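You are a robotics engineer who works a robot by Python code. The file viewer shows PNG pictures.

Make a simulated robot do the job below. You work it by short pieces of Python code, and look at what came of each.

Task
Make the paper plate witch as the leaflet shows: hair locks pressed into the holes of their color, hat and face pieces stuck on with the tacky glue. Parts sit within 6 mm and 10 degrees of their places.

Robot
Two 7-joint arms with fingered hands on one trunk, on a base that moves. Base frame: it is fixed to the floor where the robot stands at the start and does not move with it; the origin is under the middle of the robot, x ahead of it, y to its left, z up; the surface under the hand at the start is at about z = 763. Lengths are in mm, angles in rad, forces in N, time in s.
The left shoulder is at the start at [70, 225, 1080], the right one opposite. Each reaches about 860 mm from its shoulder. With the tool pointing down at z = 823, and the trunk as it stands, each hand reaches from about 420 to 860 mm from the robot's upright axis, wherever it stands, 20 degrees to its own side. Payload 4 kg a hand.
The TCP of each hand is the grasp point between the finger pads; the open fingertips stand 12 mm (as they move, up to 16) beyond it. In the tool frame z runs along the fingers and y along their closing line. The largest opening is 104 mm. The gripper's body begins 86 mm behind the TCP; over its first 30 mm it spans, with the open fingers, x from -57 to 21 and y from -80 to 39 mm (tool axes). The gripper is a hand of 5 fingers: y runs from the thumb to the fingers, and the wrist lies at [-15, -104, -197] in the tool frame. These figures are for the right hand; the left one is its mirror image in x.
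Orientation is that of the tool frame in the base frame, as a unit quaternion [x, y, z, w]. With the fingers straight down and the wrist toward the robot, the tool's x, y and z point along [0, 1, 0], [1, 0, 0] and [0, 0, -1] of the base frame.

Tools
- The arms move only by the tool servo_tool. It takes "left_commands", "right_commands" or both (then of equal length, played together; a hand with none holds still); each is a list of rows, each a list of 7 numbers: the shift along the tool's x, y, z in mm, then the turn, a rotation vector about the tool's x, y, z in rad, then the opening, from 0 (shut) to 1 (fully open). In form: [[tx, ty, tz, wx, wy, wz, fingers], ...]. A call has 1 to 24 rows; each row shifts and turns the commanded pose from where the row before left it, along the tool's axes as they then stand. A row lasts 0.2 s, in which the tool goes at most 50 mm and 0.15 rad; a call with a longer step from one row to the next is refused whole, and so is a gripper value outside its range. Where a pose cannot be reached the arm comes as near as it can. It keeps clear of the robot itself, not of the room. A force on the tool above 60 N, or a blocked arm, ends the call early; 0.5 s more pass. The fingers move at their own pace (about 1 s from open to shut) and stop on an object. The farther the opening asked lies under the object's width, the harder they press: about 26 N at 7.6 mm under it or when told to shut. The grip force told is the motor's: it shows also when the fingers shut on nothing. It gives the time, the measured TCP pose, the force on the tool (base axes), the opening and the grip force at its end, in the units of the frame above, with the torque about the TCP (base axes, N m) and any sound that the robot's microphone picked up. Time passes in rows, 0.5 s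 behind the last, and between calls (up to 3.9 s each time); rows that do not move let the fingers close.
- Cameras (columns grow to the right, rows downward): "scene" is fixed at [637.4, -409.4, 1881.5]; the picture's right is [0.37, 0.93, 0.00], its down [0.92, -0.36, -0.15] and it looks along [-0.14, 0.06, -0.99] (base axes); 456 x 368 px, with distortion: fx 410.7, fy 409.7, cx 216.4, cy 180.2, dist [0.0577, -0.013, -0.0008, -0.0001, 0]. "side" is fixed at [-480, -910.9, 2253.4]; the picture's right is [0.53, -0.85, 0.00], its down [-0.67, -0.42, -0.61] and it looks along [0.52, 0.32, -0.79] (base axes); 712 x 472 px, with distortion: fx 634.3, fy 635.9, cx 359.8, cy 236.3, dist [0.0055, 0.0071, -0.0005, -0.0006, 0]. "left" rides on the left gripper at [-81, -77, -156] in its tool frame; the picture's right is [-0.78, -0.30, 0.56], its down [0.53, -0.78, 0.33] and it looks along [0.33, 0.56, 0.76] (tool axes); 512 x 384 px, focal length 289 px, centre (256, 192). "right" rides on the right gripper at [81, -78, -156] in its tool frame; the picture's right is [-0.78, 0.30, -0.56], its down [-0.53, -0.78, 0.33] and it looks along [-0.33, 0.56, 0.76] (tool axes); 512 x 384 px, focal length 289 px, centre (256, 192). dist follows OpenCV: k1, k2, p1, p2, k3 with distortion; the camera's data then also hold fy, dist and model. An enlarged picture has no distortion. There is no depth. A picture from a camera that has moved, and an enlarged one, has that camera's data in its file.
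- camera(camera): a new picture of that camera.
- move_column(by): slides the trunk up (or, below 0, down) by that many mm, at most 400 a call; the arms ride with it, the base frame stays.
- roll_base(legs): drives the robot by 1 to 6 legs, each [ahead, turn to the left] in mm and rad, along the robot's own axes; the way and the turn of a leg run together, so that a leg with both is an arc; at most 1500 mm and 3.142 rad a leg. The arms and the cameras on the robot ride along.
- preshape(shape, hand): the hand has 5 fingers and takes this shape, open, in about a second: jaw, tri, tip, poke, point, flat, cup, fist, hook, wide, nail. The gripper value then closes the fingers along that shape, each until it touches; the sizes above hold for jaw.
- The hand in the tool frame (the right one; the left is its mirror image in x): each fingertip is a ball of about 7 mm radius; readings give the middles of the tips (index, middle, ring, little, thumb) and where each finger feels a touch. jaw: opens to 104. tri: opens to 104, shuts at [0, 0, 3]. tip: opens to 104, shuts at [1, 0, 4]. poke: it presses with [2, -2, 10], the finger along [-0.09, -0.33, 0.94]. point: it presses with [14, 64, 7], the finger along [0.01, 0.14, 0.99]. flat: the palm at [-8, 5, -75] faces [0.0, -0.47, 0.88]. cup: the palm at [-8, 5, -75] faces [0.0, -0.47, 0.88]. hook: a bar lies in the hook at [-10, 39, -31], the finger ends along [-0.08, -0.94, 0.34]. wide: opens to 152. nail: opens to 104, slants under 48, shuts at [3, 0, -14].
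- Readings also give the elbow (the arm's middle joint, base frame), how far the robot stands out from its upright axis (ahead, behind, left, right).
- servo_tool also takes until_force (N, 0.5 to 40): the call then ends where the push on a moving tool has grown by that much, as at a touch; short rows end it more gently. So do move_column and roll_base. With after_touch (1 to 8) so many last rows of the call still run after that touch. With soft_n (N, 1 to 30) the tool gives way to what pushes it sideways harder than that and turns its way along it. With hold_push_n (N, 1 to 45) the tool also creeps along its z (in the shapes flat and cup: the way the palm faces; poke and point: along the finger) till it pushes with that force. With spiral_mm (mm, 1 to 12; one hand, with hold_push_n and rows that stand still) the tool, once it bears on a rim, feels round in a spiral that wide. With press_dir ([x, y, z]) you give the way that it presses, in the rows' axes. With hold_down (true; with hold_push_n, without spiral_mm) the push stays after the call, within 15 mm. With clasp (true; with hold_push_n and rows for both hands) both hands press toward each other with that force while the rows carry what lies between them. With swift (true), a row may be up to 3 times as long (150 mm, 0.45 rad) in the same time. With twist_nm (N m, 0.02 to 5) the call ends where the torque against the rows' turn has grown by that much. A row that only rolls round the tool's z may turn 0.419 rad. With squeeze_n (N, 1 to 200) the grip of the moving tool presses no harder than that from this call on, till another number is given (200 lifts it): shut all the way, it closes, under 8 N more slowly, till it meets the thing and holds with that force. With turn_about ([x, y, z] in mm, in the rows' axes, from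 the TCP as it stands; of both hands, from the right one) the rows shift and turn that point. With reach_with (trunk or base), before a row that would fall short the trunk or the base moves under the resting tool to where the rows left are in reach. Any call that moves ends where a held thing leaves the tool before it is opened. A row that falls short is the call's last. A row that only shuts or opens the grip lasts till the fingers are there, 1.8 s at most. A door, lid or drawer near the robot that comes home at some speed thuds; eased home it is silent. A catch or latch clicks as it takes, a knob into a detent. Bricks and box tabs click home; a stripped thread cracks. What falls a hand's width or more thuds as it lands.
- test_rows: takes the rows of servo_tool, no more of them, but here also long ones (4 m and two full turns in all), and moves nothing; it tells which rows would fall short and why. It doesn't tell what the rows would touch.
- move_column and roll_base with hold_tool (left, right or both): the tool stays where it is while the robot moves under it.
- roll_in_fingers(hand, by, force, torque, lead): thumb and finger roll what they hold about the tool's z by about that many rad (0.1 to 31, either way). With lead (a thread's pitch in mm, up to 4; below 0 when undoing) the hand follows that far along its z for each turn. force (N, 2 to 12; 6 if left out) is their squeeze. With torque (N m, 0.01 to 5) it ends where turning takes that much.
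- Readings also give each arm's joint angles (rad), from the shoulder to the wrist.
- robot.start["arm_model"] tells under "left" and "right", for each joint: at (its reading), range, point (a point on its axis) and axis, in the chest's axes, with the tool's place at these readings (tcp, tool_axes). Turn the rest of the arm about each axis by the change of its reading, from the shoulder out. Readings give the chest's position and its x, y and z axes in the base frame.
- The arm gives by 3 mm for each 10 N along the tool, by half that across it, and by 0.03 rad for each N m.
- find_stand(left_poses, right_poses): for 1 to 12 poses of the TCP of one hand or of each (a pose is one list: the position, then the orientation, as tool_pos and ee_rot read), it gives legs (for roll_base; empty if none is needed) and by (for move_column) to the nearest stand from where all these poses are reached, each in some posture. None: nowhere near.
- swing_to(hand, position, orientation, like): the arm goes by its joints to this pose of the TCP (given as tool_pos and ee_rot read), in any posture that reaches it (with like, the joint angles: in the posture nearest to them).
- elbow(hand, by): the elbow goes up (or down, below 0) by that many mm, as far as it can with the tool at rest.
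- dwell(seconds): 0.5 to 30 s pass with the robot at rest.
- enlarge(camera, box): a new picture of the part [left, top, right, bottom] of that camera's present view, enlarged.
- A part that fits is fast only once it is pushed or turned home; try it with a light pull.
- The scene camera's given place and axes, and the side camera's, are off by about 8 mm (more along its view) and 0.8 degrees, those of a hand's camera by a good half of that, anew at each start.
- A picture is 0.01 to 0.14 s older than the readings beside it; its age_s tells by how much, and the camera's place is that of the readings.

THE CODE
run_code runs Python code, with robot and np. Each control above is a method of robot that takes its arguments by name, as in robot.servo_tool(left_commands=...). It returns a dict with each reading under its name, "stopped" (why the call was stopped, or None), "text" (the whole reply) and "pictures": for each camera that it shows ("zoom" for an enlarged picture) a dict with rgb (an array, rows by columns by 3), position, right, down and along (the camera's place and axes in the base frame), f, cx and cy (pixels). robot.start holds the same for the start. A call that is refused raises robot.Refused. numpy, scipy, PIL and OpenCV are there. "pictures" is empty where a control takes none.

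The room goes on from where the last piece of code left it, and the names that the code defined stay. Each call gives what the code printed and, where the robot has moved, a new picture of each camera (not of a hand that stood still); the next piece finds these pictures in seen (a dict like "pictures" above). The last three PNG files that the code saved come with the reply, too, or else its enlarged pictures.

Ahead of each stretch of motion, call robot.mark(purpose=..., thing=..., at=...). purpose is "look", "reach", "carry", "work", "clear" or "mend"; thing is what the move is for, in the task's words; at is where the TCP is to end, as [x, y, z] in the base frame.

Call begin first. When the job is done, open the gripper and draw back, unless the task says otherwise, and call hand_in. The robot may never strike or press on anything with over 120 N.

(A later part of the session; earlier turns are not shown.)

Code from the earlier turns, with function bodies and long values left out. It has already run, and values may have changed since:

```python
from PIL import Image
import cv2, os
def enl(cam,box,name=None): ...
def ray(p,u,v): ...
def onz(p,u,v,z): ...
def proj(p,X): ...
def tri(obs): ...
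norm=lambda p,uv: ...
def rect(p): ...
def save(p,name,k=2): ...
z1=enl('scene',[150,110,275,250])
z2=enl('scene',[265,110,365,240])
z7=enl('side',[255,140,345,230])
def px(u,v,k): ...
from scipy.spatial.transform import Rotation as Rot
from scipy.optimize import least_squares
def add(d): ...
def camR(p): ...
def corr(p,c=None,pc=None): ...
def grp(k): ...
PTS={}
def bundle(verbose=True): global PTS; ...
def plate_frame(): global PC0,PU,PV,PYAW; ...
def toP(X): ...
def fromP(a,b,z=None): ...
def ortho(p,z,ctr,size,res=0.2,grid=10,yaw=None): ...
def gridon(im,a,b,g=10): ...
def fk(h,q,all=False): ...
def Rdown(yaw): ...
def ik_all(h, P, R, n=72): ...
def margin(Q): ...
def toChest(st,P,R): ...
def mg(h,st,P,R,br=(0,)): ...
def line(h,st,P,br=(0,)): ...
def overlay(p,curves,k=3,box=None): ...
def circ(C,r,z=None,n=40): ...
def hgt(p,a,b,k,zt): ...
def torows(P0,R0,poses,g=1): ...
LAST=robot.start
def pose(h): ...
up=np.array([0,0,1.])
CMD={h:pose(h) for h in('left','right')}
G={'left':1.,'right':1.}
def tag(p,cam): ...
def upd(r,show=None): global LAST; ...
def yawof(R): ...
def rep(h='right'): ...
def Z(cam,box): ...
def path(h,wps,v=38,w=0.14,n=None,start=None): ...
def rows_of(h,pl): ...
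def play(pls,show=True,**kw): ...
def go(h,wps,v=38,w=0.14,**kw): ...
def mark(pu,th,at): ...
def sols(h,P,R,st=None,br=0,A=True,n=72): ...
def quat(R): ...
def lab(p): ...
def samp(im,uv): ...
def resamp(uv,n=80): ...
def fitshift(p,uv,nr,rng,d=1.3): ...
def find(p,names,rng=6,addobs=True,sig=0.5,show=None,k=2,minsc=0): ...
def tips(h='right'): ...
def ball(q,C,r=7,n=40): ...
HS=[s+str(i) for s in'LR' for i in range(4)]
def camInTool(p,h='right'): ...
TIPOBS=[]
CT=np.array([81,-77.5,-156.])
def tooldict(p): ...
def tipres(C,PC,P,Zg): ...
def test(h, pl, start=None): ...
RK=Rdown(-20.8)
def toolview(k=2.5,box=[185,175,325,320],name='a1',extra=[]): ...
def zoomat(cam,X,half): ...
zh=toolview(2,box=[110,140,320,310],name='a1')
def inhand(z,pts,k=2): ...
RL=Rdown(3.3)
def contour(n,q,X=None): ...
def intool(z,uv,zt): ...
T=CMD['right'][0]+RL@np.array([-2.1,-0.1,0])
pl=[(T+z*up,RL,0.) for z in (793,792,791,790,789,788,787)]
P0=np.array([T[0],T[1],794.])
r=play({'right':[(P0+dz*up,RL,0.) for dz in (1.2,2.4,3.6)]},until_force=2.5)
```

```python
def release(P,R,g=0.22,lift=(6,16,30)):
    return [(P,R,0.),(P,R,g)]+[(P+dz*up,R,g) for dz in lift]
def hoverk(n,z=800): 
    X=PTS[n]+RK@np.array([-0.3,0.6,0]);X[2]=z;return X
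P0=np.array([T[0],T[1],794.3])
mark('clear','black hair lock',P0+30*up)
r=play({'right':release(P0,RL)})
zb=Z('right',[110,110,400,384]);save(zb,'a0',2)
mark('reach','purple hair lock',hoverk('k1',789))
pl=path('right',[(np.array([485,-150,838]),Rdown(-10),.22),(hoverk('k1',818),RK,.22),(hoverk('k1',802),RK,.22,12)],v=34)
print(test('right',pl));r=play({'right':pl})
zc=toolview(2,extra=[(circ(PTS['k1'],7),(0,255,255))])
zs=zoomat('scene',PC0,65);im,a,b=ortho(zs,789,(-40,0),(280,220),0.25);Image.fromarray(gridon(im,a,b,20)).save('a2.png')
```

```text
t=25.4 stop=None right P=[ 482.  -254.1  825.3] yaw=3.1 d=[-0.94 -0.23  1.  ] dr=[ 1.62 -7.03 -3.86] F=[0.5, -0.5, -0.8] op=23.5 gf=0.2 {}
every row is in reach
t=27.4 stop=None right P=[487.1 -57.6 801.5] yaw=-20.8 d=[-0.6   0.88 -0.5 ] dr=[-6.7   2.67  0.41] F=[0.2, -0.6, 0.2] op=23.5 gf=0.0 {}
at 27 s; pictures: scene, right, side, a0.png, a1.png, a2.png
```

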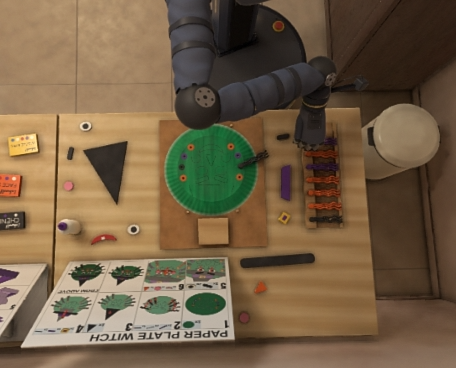

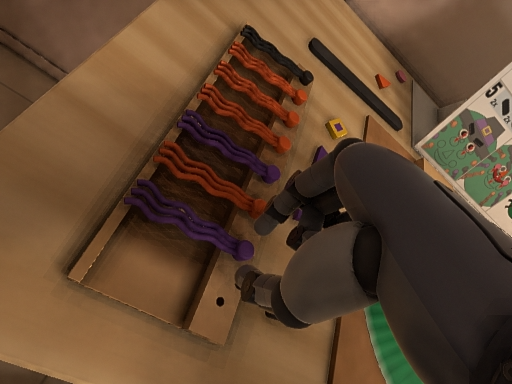

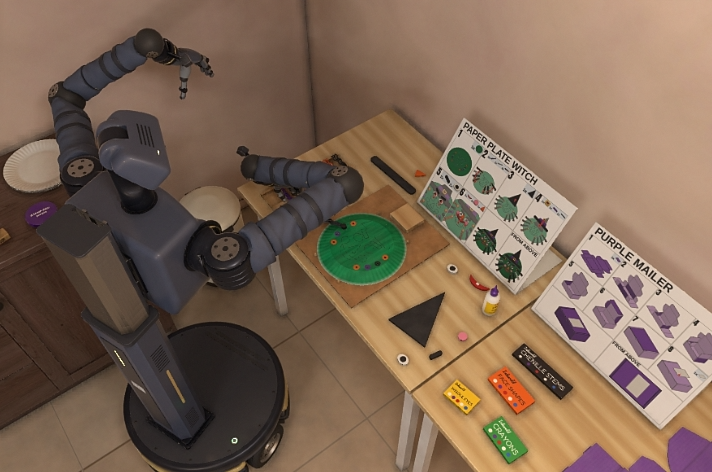

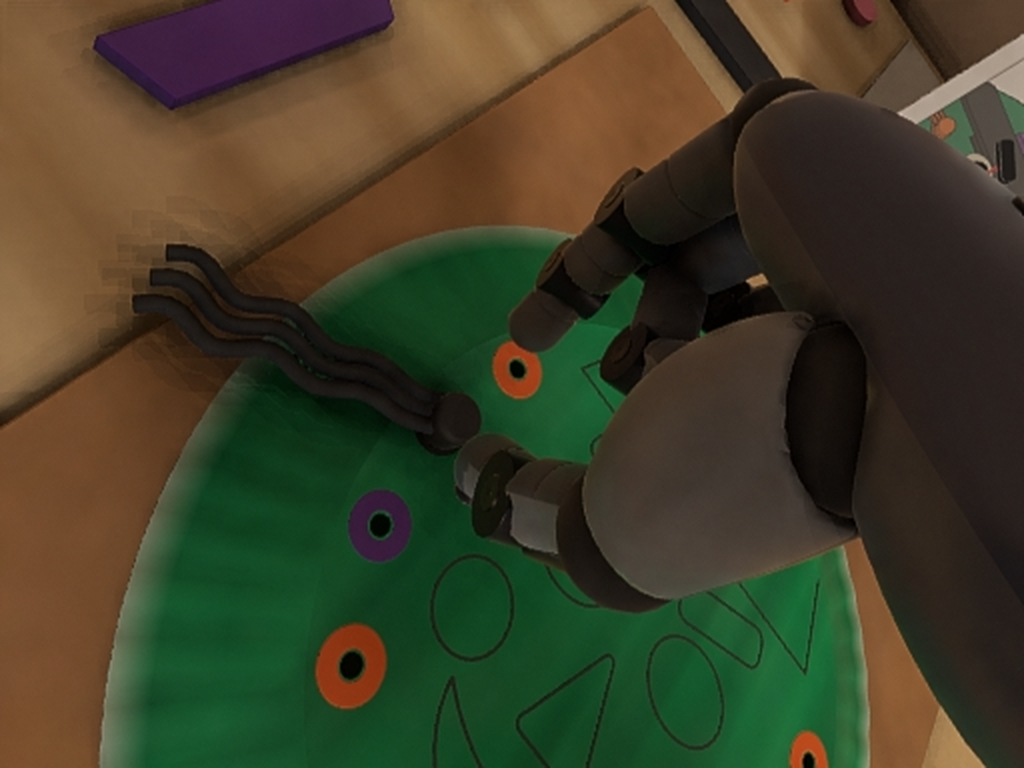

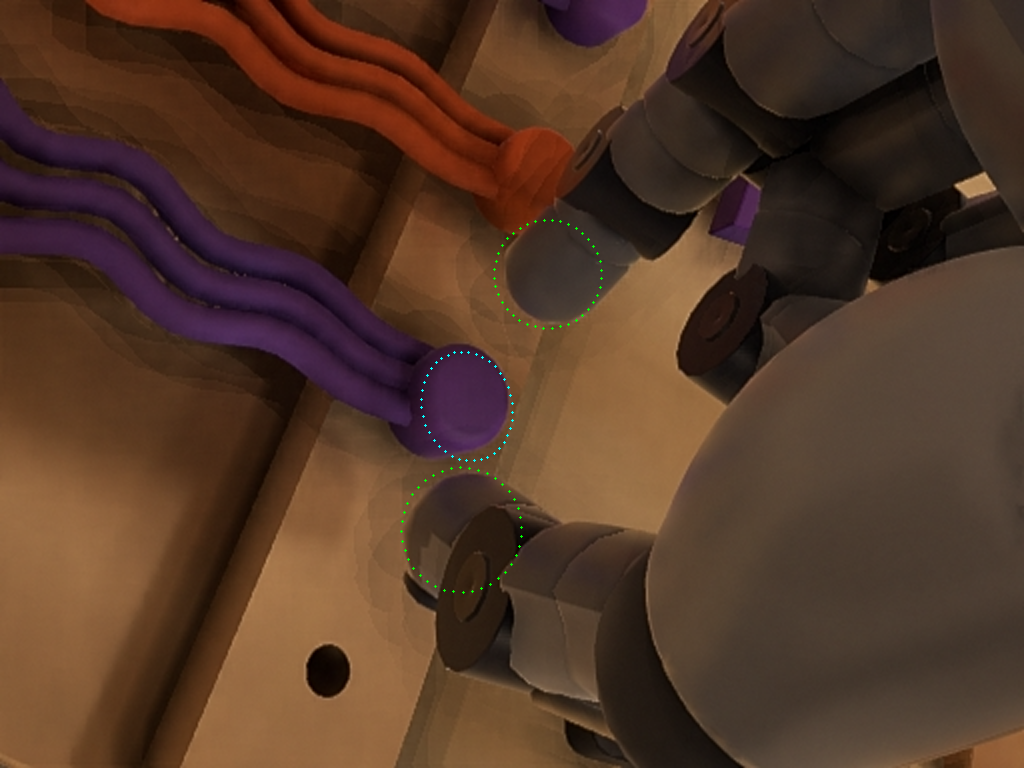

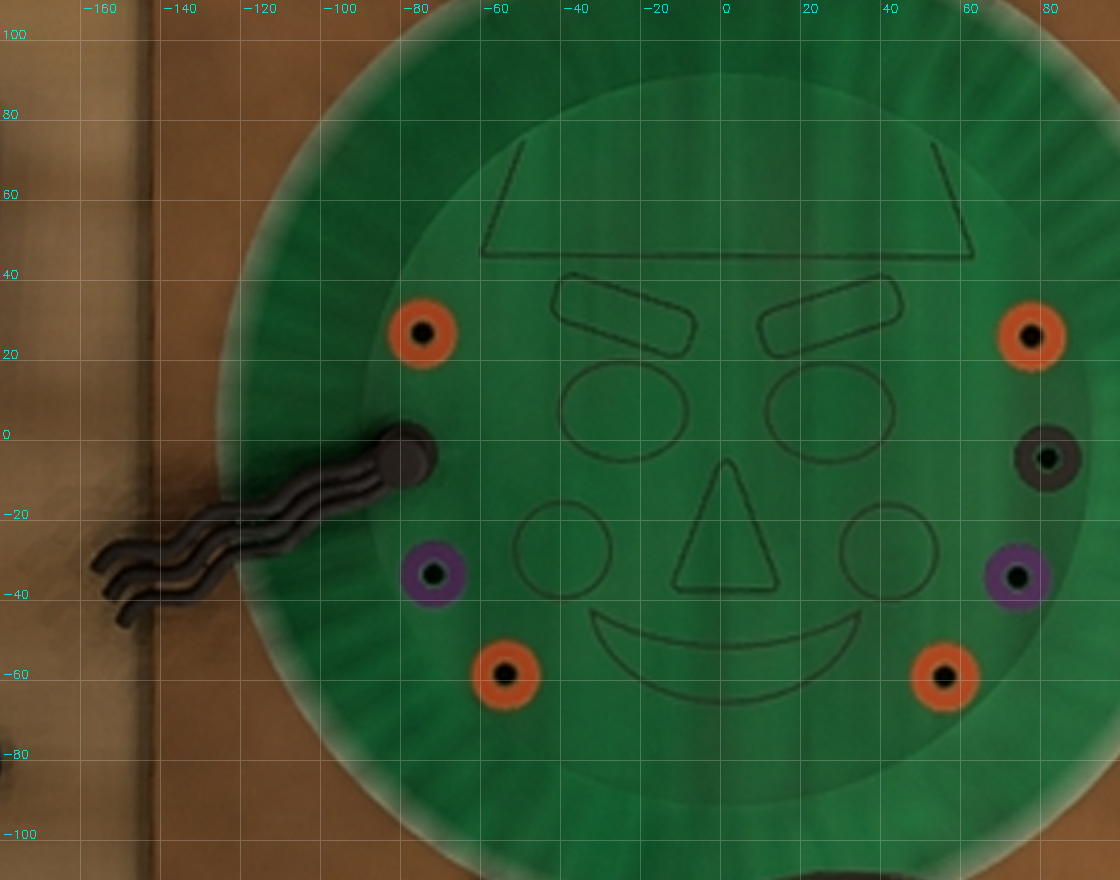

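```python
CR=camR(dict(right=[-0.776,0.296,-0.5567],down=[-0.535,-0.7765,0.333],along=[-0.3336,0.5563,0.761]))
TIPOBS[:]=[(tooldict(p),X,uv,s) for p,X,uv,s in TIPOBS]
bundle();plate_frame()
def cmdcam(z,PR=None):
    P,R=PR or CMD['right'];M=R@CR
    return dict(position=P+R@CT,right=M[:,0],down=M[:,1],along=M[:,2],f=z['f'],cx=z['cx'],cy=z['cy'],cam='right',pid='cmd',rgb=z['rgb'])
def locate(p,n,X=None,rng=4):
    q=corr(p);X=PTS[n] if X is None else X;c=proj(q,X);ppm=p['f']/((X-q['position'])@q['along']);H_,W_=p['rgb'].shape[:2]
    if not(7*ppm<c[0]<W_-7*ppm and 7*ppm<c[1]<H_-7*ppm): return None,0
    uv,nr=contour(n,q,X);s,sc=fitshift(p,uv,nr,min(rng*ppm,40));return onz(q,*(c+s),X[2]),sc
HP={n:toP(PTS[n]) for n in HS}
for i in range(4):
    m=(HP[f'R{i}']+HP[f'L{i}']*[-1,1])/2;HP[f'R{i}']=m;HP[f'L{i}']=m*[-1,1]
PLATE=[PC0.copy(),PYAW]
def pl2w(ab,z=None,PLT=None):
    C,y=PLT or PLATE;c,s=np.cos(np.radians(y)),np.sin(np.radians(y))
    return np.array([C[0]+ab[1]*c+ab[0]*s,C[1]+ab[1]*s-ab[0]*c,C[2] if z is None else z])
def w2pl(X):
    C,y=PLATE;c,s=np.cos(np.radians(y)),np.sin(np.radians(y));d=np.array(X)[:2]-C[:2];return np.array([d[0]*s-d[1]*c,d[0]*c+d[1]*s])
def fitplate(p,names,setit=True):
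    ob={}
    for n in names:
        X,sc=locate(p,n,pl2w(HP[n]))
        if X is not None and sc>4.3: ob[n]=X
    f=lambda x:np.concatenate([(pl2w(HP[n],None,(np.array([x[0],x[1],0]),x[2]))-X)[:2] for n,X in ob.items()]+[[(x[2]-PLATE[1])*.3]])
    s=least_squares(f,[*PLATE[0][:2],PLATE[1]],loss='soft_l1',f_scale=.3);print('plate',s.x,'from',list(ob),'res',np.abs(s.fun).max().round(2))
    if setit: PLATE[:]=[np.array([*s.x[:2],PLATE[0][2]]),s.x[2]]
    return s.x
print(PLATE);fitplate(z1,HS,False);FREE=[n for n in HS if n!='L1'];fitplate(zs,FREE)
HEADT=np.array([0.6,-0.9,0])
def grab(n):
    z=Z('right',[185,175,325,320]);X,sc=locate(cmdcam(z),n);print(n,'seen off by',X-PTS[n],sc)
    assert np.linalg.norm(X-PTS[n])<3.5
    Rk=CMD['right'][1];X=(X*2+PTS[n])/3;T=X-Rk@HEADT;T[2]=788.6
    r=play({'right':[(T+7*up,Rk,.22),(T+2*up,Rk,.22),(T,Rk,.22),(T,Rk,.22),(T,Rk,0.)]},squeeze_n=14)
    assert r['stopped'] is None and 8<r['right_opening']<12.5
    return T
T=grab('k1')
zg=toolview(2,box=[110,140,320,310],name='a0')
```

```text
scene [ 4.68 -1.83 -7.87 -8.6  14.3   9.11] sd [3.05 4.19 2.3  3.69 2.63 2.14]
side [ 2.89  0.34  7.53  0.53 -3.54 -4.23] sd [3.53 2.63 3.92 1.37 1.75 2.04]
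left [ 1.97 -1.43 10.17 -0.29  0.09  2.02] sd [2.05 1.64 1.74 3.2  4.75 2.89]
right [-1.98 -1.36 -0.07 -2.33 -7.11 -2.16] sd [0.73 0.74 1.27 1.97 1.8  2.05]
{'blk': (np.float64(782.2), np.float64(0.9)), 'brd': (np.float64(766.3), np.float64(1.1)), 'face': (np.float64(768.2), np.float64(0.8)), 'lock': (np.float64(787.0), np.float64(0.7)), 'peg': (np.float64(774.7), np.float64(1.0)), 'plate': (np.float64(783.4), np.float64(0.8)), 'thin': (np.float64(767.7), np.float64(0.8))} cost 48.2 464 sd L0 [0.94 0.95 0.82]
[array([ 457.76, -329.41,  783.43]), np.float64(-20.86791467242997)]
plate [ 457.64 -329.41  -20.78] from ['L0', 'L1', 'L2', 'L3', 'R0', 'R1', 'R2', 'R3'] res 0.21
plate [ 456.15 -330.58  -21.13] from ['L0', 'L2', 'L3', 'R0', 'R1', 'R2', 'R3'] res 0.21
k1 seen off by [ 2.07 -0.22  0.  ] 5.415831565856934
t=29.7 stop=None right P=[488.4 -58.4 788.5] yaw=-20.8 d=[-0.26  0.2  -0.1 ] dr=[-6.07 -1.76  0.41] F=[0.6, -1.3, 3.3] op=7.5 gf=14.1 {'right_touch': [[3.8, 7.9, 6.5], None, None, None, [-0.8, -6.8, 1.9]]}
Traceback (most recent call last):
  File "code32", line 39, in <module>
    T=grab('k1')
  File "code32", line 37, in grab
    assert r['stopped'] is None and 8<r['right_opening']<12.5
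           ^^^^^^^^^^^^^^^^^^^^^^^^^^^^^^^^^^^^^^^^^^^^^^^^^^
AssertionError
at 30 s; pictures: scene, right, side, 082_zoom.png
```

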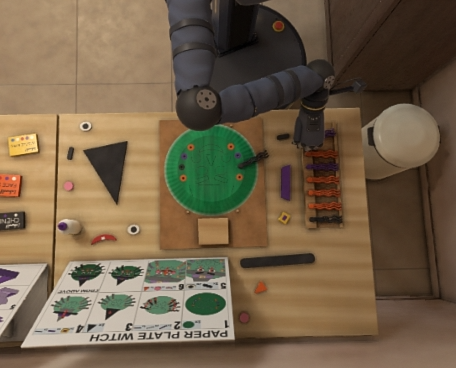

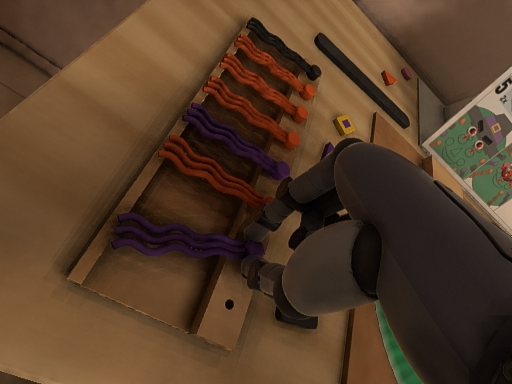

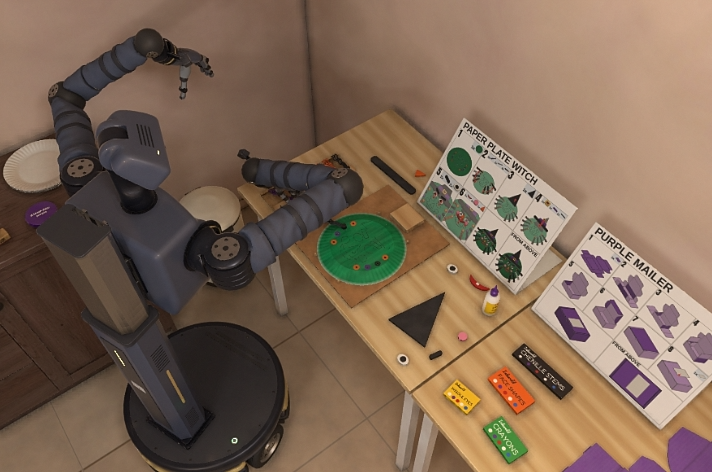

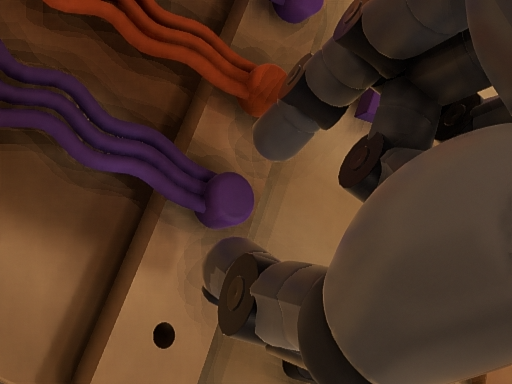

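```python
print(LAST['right_fingertips'])
zg=toolview(2.5,box=[100,170,310,310],name='a0')
```

```text
[[5.3, 10.4, 4.9], [-8.0, -3.3, -52.0], [-25.1, -7.0, -60.2], [-36.4, -6.9, -65.6], [-1.9, -11.9, 2.0]]
at 30 s; pictures: a0.png
```

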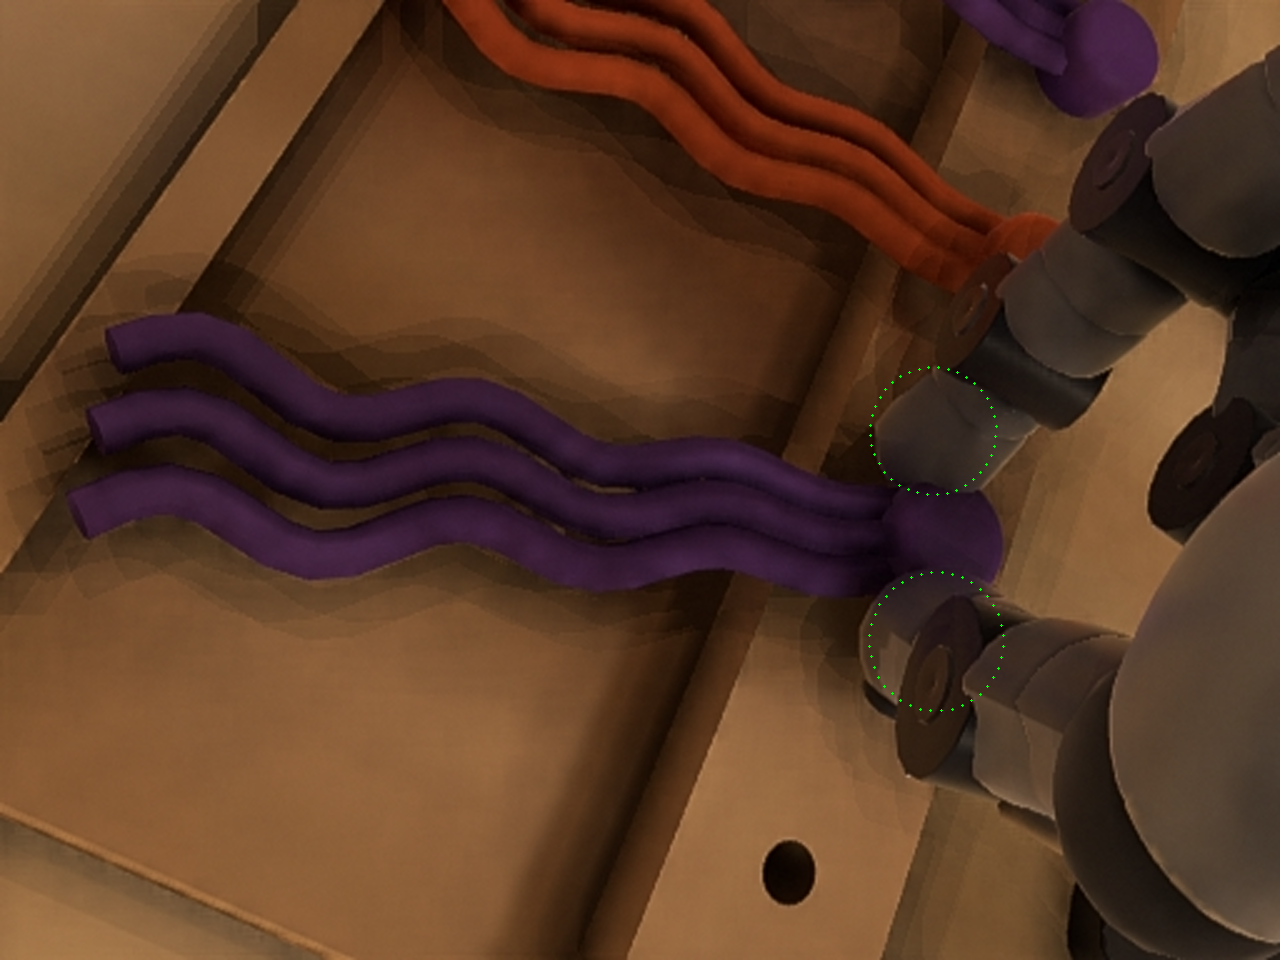

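```python
T=CMD['right'][0].copy()
mark('mend','purple hair lock',T)
r=play({'right':[(T+.3*up,RK,0.)]*2},squeeze_n=7);print(LAST['right_fingertips'])
zg=toolview(2,box=[100,170,310,310],name='a0')
```

```text
t=30.6 stop=None right P=[488.7 -58.4 788.6] yaw=-20.8 d=[ 0.04  0.2  -0.3 ] dr=[-5.56  1.02  0.41] F=[0.5, -1.1, 2.6] op=8.0 gf=5.1 {'right_touch': [[1.7, 8.1, 6.1], None, None, None, [1.3, -8.2, 3.7]]}
[[1.2, 9.2, 4.0], [-7.6, -1.9, -58.0], [-24.5, -4.6, -65.5], [-35.9, -5.2, -70.0], [2.0, -12.8, 3.0]]
at 31 s; pictures: scene, side, a0.png
```

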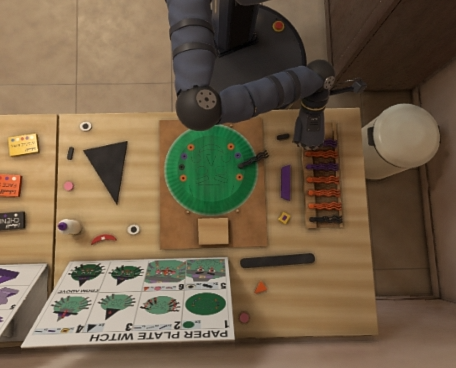

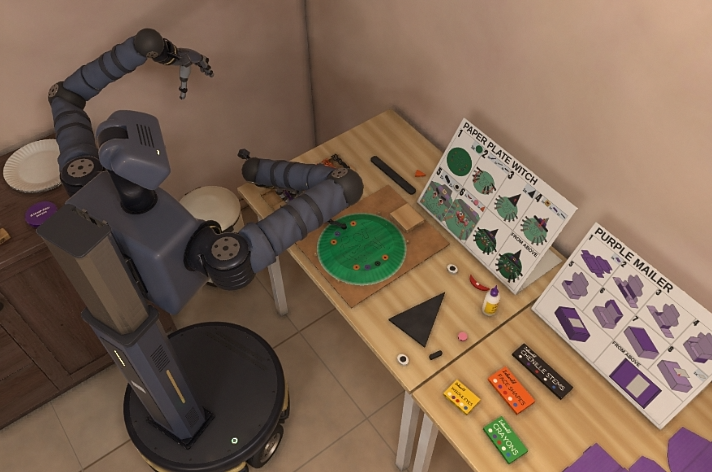

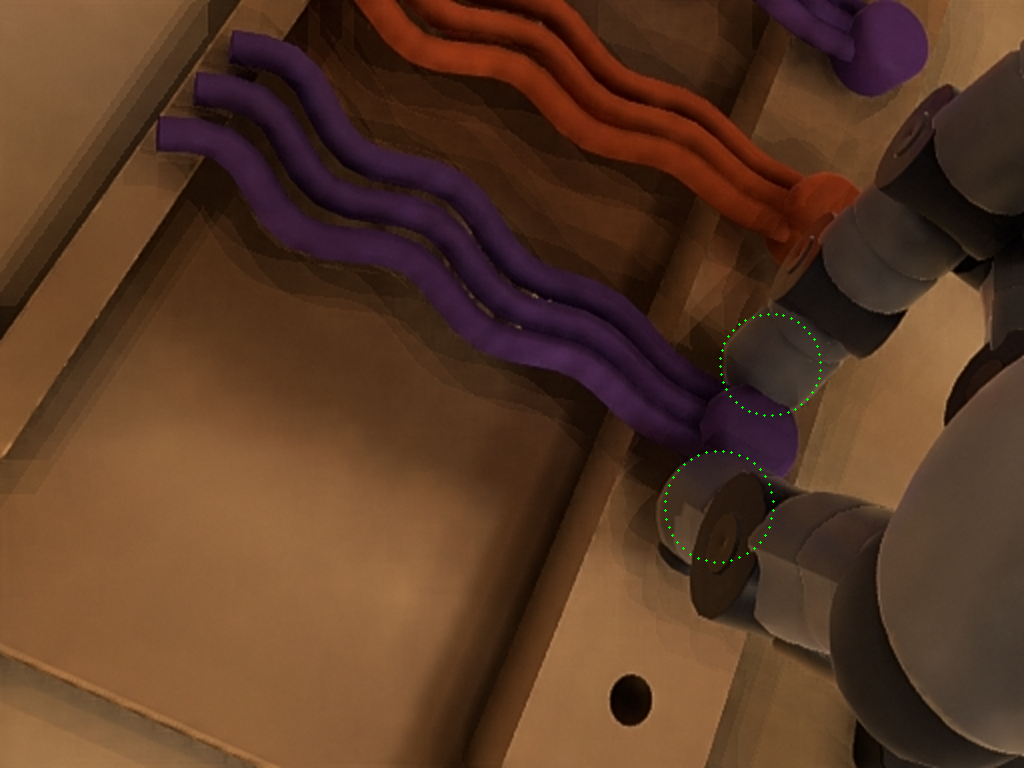

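```python
E=[tri([(corr(zh),*px(*a,2)),(corr(z2),*px(*b,3)),(corr(z7),*px(*c,2))]) for a,b,c in zip(((245,96),(222,127),(198,158)),((872,294),(870,271),(869,245)),((486,464),(464,475),(443,486)))]
ENDS=(np.array(E)-PTS['k1'])@RK;print(ENDS)
LANG={'L0':7.6,'L1':27.6,'L2':47.6,'L3':67.6,'R3':112.4,'R2':132.4,'R1':152.4,'R0':172.4}
def carry(T,hole,inh=0.,zh_=814):
    yaw=PLATE[1]+LANG[hole]+inh;y0=yawof(CMD['right'][1]);R1=Rdown(yaw);R0=CMD['right'][1]
    X=pl2w(HP[hole],0)-R1@HEADT;X[2]=0
    mid=(T+X)/2;mid[2]=842
    pl=[(T+dz*up,R0,0.) for dz in (4,11,22)]
    pl+=path('right',[(mid,Rdown((y0+yaw)/2),0),(X+826*up,R1,0),(X+zh_*up,R1,0,12)],v=34,start=(T+22*up,R0))
    t=test('right',pl);print(t);assert t.startswith('every row')
    return play({'right':pl})
def hoverlook():
    global zb,zc
    zb=Z('right',[100,130,400,384]);q=corr(tooldict(zb));cv=[]
    im=cv2.resize(zb['rgb'],None,fx=2,fy=2,interpolation=cv2.INTER_CUBIC)
    for a in range(-20,21,5):
        X=np.array([.6,-.9,1.7])+Rot.from_euler('z',-a,degrees=True).apply(ENDS[1]);u,v=(proj(q,X)+.5)*2-.5
        cv2.circle(im,(int(u),int(v)),2,(0,255,255),-1);cv2.putText(im,str(a),(int(u)-35,int(v)+4),0,0.45,(0,255,255),1)
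    q=corr(cmdcam(zb))
    for n in HS:
        for u,v in (proj(q,circ(pl2w(HP[n]),8.5))+.5)*2-.5: cv2.circle(im,(int(round(u)),int(round(v))),1,(255,255,0),-1)
    Image.fromarray(im).save('a0.png');zc=toolview(1.5,name='a1')
    return fitplate(cmdcam(zb),FREE,False)
mark('carry','purple hair lock',pl2w(HP['L2'],795))
r=carry(T,'L2');hv=hoverlook();print(PLATE)
```

```text
[[83.73  7.47 13.1 ]
 [83.79 -0.15 13.01]
 [83.72 -8.09 12.18]]
every row is in reach
t=33.1 stop=None right P=[ 451.  -248.4  814.9] yaw=26.4 d=[-0.68  1.65  0.9 ] dr=[ 2.75  0.65 -1.22] F=[-0.2, 1.1, 0.7] op=7.6 gf=3.8 {'right_touch': [[0.6, 5.1, 4.7], None, None, None, [-0.4, -8.1, 3.0]]}
plate [ 456.23 -334.03  -20.75] from ['L0', 'L2', 'L3'] res 0.76
[array([ 456.15, -330.58,  783.43]), np.float64(-21.127907704053612)]
at 33 s; pictures: scene, right, side, a0.png, a1.png
```

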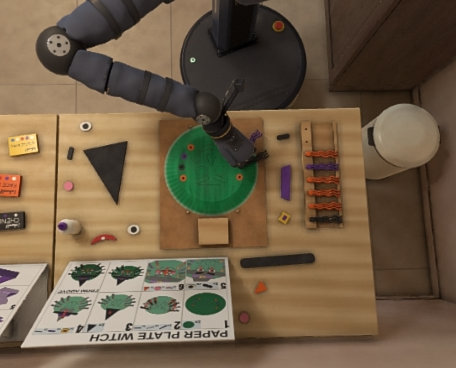

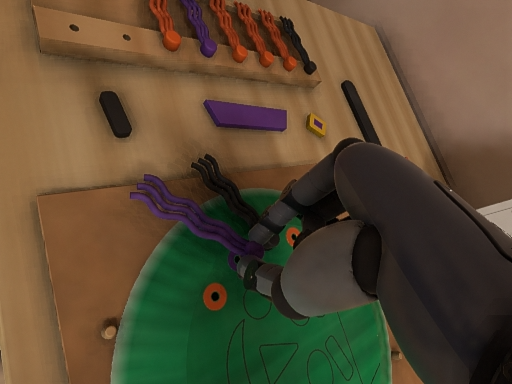

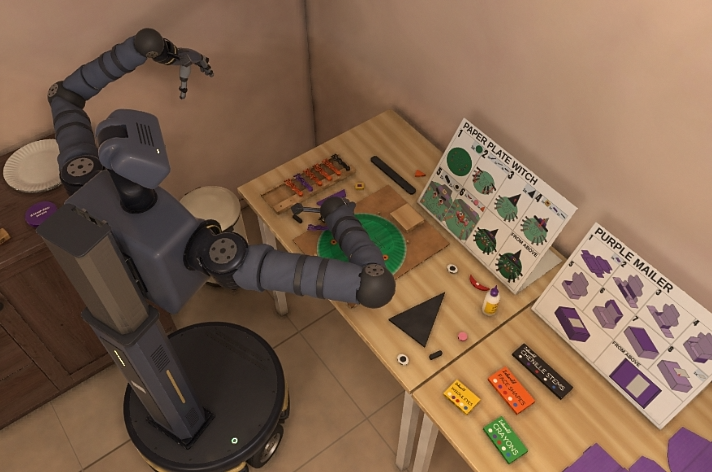

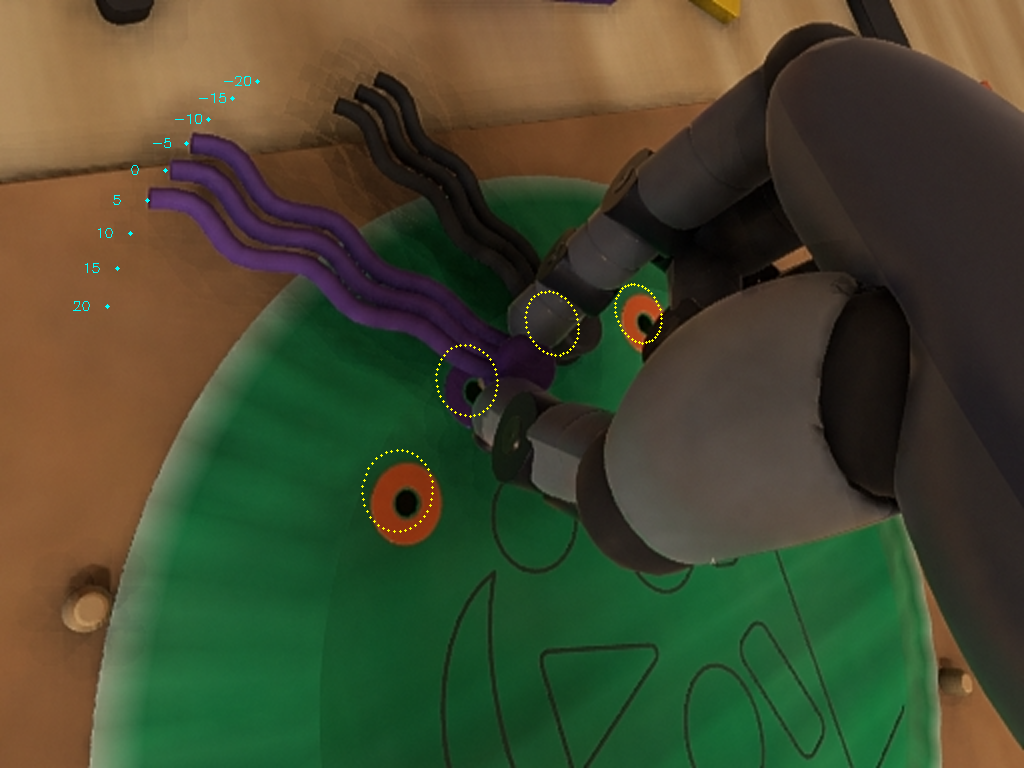

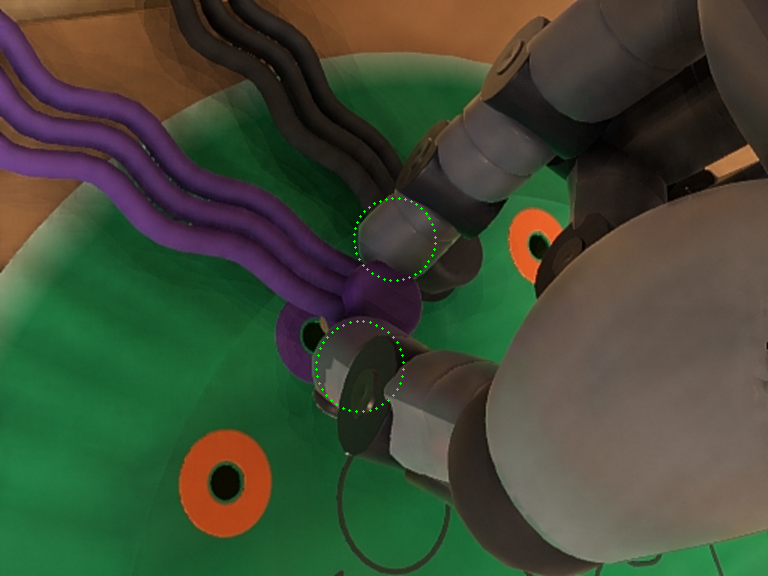

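```python
def headfit(z,zt=1.4):
    q=corr(tooldict(z));X0=np.array([.6,-.9,zt]);t=np.radians(np.r_[np.linspace(100,235,28)])
    X=X0+np.c_[6.7*np.cos(t),6.7*np.sin(t),0*t+.6];uv=proj(q,X);tg=np.gradient(uv,axis=0);tg/=np.linalg.norm(tg,axis=1)[:,None];nr=np.c_[tg[:,1],-tg[:,0]]
    s,sc=fitshift(z,uv,nr,12);c=proj(q,X0)+s;Xh=onz(q,*c,zt)
    im=cv2.resize(z['rgb'],None,fx=3,fy=3,interpolation=cv2.INTER_CUBIC);im=(255*(im/255.)**.6).astype(np.uint8)
    for u,v in (proj(q,circ(Xh+[0,0,.6],6.7))+.5)*3-.5: cv2.circle(im,(int(round(u)),int(round(v))),1,(0,255,255),-1)
    for L_ in (10,20): 
        u,v=(proj(q,Xh+[0,0,L_])+.5)*3-.5;cv2.circle(im,(int(round(u)),int(round(v))),2,(255,0,0),-1)
    Image.fromarray(im[350:850,450:1050]).save('a2.png');print('head',Xh,sc);return Xh
Xh=headfit(zc)
print('peg tip',[intool(zc,px(325,326,1.5),zt) for zt in(18,20,22,24)])
print('hole',intool(zc,px(315,334,1.5),814.5-783.4))
```

```text
head [ 0.39 -2.28  1.4 ] 5.651973247528076
peg tip [array([ 2.16, -5.17, 18.  ]), array([ 1.23, -4.34, 20.  ]), array([ 0.29, -3.51, 22.  ]), array([-0.65, -2.68, 24.  ])]
hole [-2.62 -2.07 31.1 ]
at 33 s; pictures: a2.png
```

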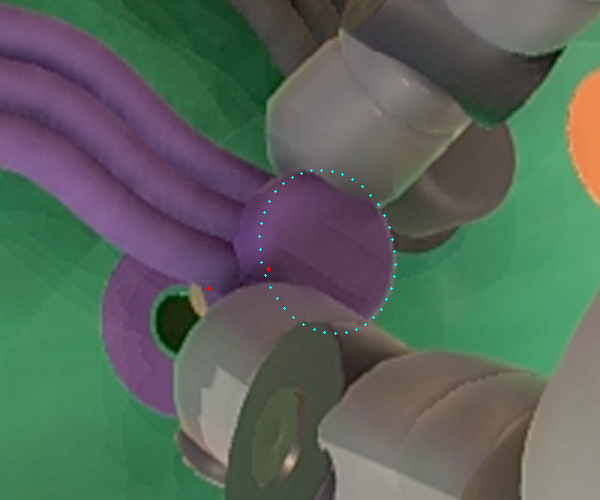

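```python
def insert(d,dyaw=0.,thing='hair lock',sq=9):
    P,R=CMD['right'];T=P+R@np.array([d[0],d[1],0]);R1=Rdown(yawof(R)+dyaw);T[2]=0
    mark('work',thing,T+794*up)
    r=play({'right':[(T+z*up,R1,0.) for z in (811,808.5,806.5,804,801,798,795.5)]},until_force=3.0,squeeze_n=sq)
    return T,R1,r
def press(T,R1):
    r=play({'right':[(T+z*up,R1,0.) for z in (793.5,792,790.5,789,787.5,786)]},until_force=8.0)
    return r
def pull(T,R1):
    z=pose('right')[0][2] if LAST['stopped'] else CMD['right'][0][2]
    za=Z('right',[185,175,325,320]);CMD['right']=(T+z*up,R1)
    r=play({'right':[(T+zz*up,R1,0.) for zz in (795.5,797,797.5)]})
    zb_=Z('right',[185,175,325,320])
    Image.fromarray(np.concatenate([za['rgb'],zb_['rgb']],1)).save('a1.png')
T,R1,r=insert((-3.0,0.2),thing='purple hair lock')
if not r['stopped']:
    r=press(T,R1)
    if r.get('heard'): pull(T,R1)
hoverlook()
```

```text
t=34.8 stop=stopped in row 6 (right hand): the force on the tool changed by as much as was asked; the commanded pose now lies on the row's line, as far along as the tool got right P=[ 452.8 -252.2  805.4] yaw=26.4 d=[0. 0. 0.] dr=[0. 0. 0.] F=[-0.6, 0.8, -0.3] op=9.8 gf=5.4 {'right_touch': [[-0.1, 6.0, 3.3], None, None, None, [0.4, -6.9, 3.1]]}
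plate [ 455.73 -332.39  -21.01] from ['L0', 'L3'] res 0.17
at 35 s; pictures: scene, right, side, a0.png, a1.png
```

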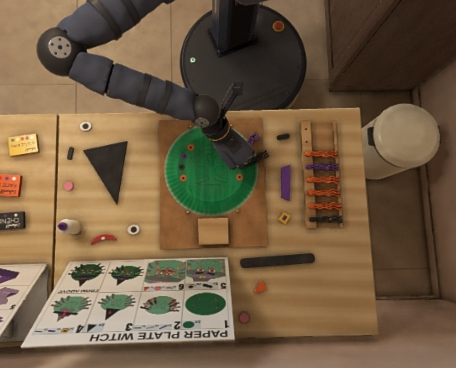

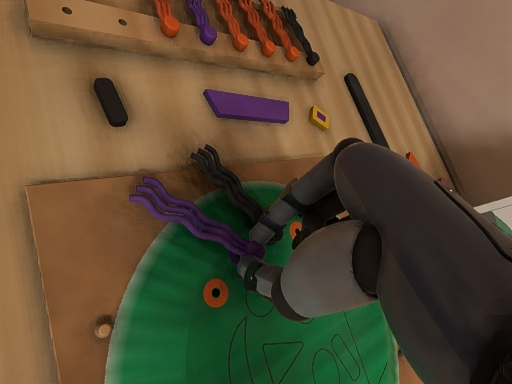

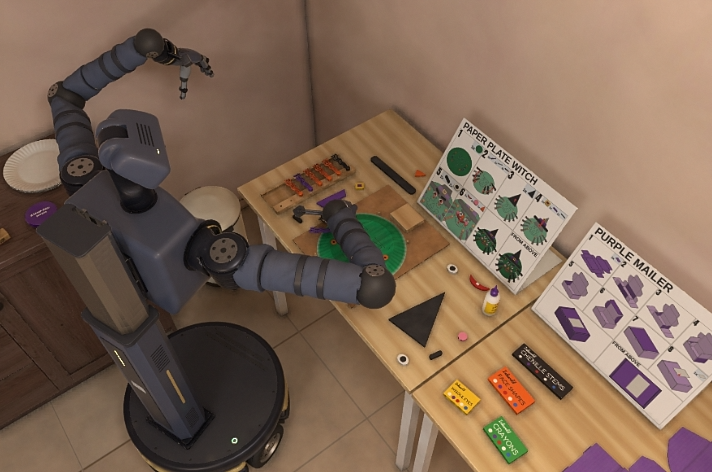

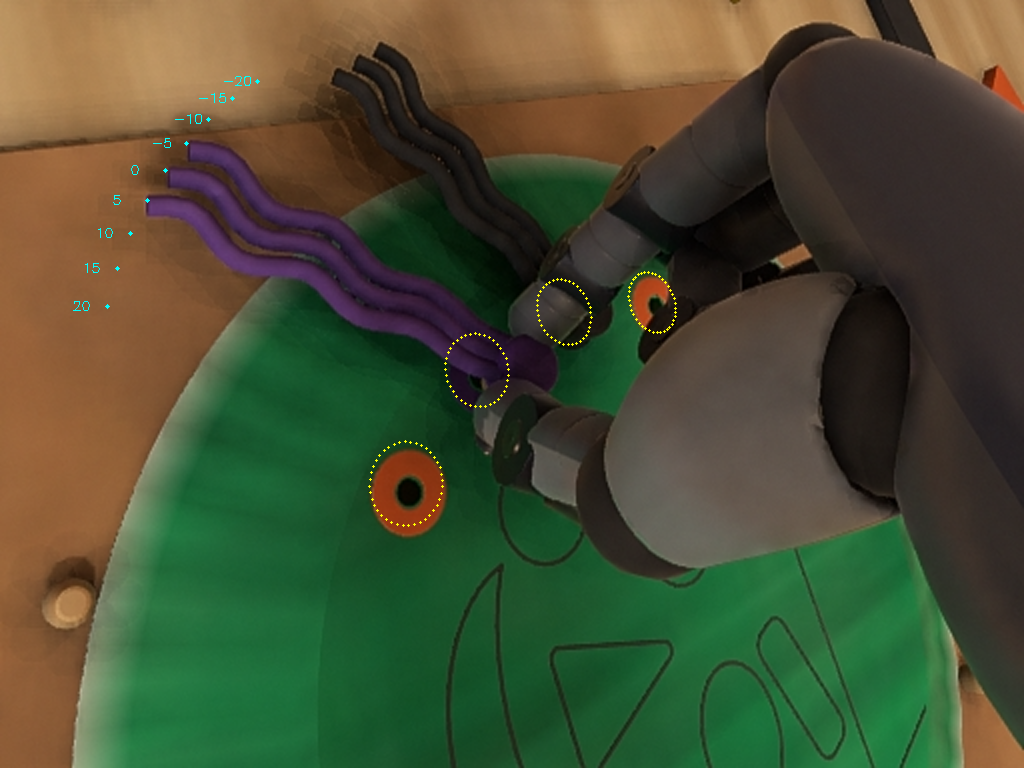

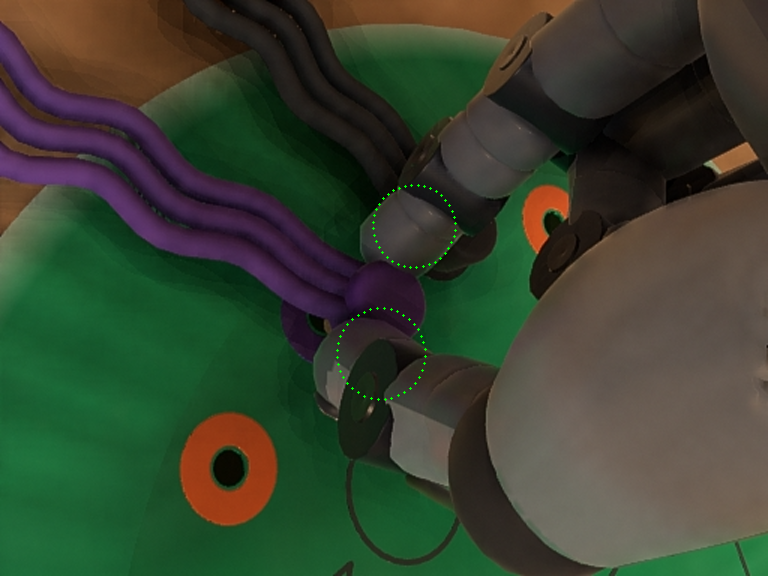

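```python
zz=Z('right',[215,225,280,290]);im=cv2.resize(zz['rgb'],None,fx=2,fy=2,interpolation=cv2.INTER_CUBIC);Image.fromarray((255*(im/255.)**.55).astype(np.uint8)).save('a0.png')
Xh=headfit(zc)
P,R=pose('right');x=fitplate(cmdcam(zb),['L0','L3'],False);print('hole in tool',R.T@(pl2w(HP['L2'],None,(np.array([x[0],x[1],783.4]),x[2]))-P))
```

```text
head [-0.39 -2.29  1.4 ] 5.901709079742432
plate [ 455.73 -332.39  -21.01] from ['L0', 'L3'] res 0.17
hole in tool [ 1.59 -2.29 22.  ]
at 35 s; pictures: a0.png, a2.png
```

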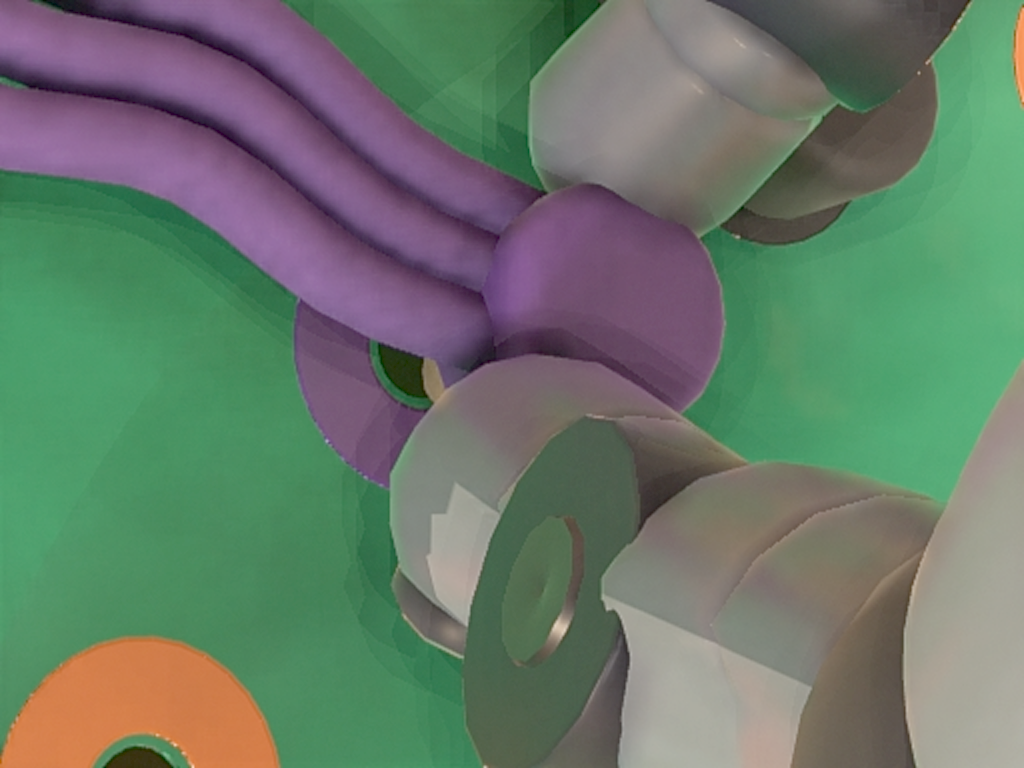

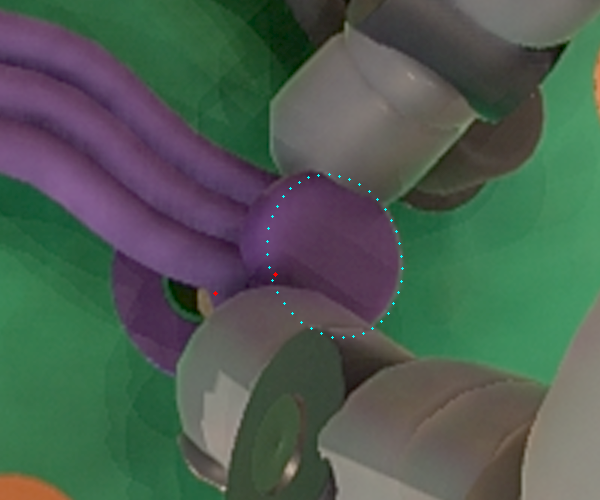

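```python
import re
def play(pls,show=True,**kw):
    N=max(len(p) for p in pls.values())
    for h in pls: pls[h]=pls[h]+[pls[h][-1]]*(N-len(pls[h]))
    nch=int(np.ceil(N/24));sz=int(np.ceil(N/nch))
    for i in range(0,N,sz):
        a={h+'_commands':rows_of(h,p[i:i+sz]) for h,p in pls.items()}
        r=upd(robot.servo_tool(**a,**kw))
        short=[k for k in r if 'out of reach' in k]
        for h,p in pls.items():
            seg=p[i:i+sz];P,R,g=seg[-1];Pm,Rm=pose(h)
            if r['stopped'] and 'row\'s line' in r['stopped']:
                k=int(re.search(r'row (\d+)',r['stopped']).group(1));pts=[CMD[h][0]]+[np.array(s[0]) for s in seg[:k]];best=(1e9,None,None)
                for j in range(len(pts)-1):
                    d=pts[j+1]-pts[j];t=np.clip((Pm-pts[j])@d/max(d@d,1e-9),0,1);X=pts[j]+t*d
                    if np.linalg.norm(X-Pm)<=best[0]: best=(np.linalg.norm(X-Pm),X,seg[j][1])
                P,R=best[1],best[2];g=seg[k-1][2]
            elif r['stopped'] or any(h in k for k in short) or 'soft_n' in kw: P,R=Pm,Rm
            elif 'hold_push_n' in kw: P=np.array(P)+R[:,2]*((Pm-P)@R[:,2])
            G[h]=g;CMD[h]=(np.array(P,float),R)
        if short: print('SHORT',[(k,r[k]) for k in short])
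        if r['stopped'] or short: break
    if show:
        for h in pls: rep(h)
    return r
def rep(h='right'):
    r=LAST;P,R=pose(h);s=r['stopped'];s=(s[:20] if 'as was asked' in s else s) if s else None
    print(f"t={r['time']} stop={s} {h} P={P} yaw={yawof(R):.1f} d={P-CMD[h][0]} F={r[h+'_ft_force']} op={r[h+'_opening']} gf={r[h+'_grasp_force']}",{k:v for k,v in r.items() if 'touch' in k or 'heard' in k})
CMD['right']=(T+805.4*up,R1)
T=T+R1@np.array([1.9,0,0])
mark('mend','purple hair lock',T+794*up)
r=play({'right':[(T+z*up,R1,0.) for z in (807,807,805,803,800.5,798,795.5)]},until_force=3.0)
if not r['stopped']:
    r=press(T,R1)
    if r.get('heard'): pull(T,R1)
zb=Z('right',[100,130,400,384]);save(zb,'a0',1.5)
```

```text
t=36.7 stop=None right P=[ 453.  -251.3  793.6] yaw=26.4 d=[ 0.65 -0.36 -1.9 ] F=[-0.3, -0.4, 2.3] op=9.9 gf=3.8 {'right_touch': [[0.6, 6.9, 6.0], None, None, None, [-0.8, -7.6, 3.6]]}
t=38.1 stop=stopped in row 4 (ri right P=[ 452.5 -250.2  794. ] yaw=26.2 d=[0.15 0.74 0.  ] F=[-0.5, -0.8, 2.3] op=8.1 gf=8.8 {'right_touch': [[0.7, 6.1, 5.2], None, None, None, [-0.4, -7.3, 3.5]], 'heard': 'snap'}
t=39.1 stop=None right P=[ 453.2 -250.4  796.4] yaw=26.2 d=[ 0.85  0.54 -1.1 ] F=[-0.3, 0.2, 0.4] op=10.4 gf=4.2 {'right_touch': [[1.1, 5.5, 4.9], None, None, None, [-0.5, -7.3, 3.0]]}
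at 39 s; pictures: scene, right, side, a1.png, a0.png
```

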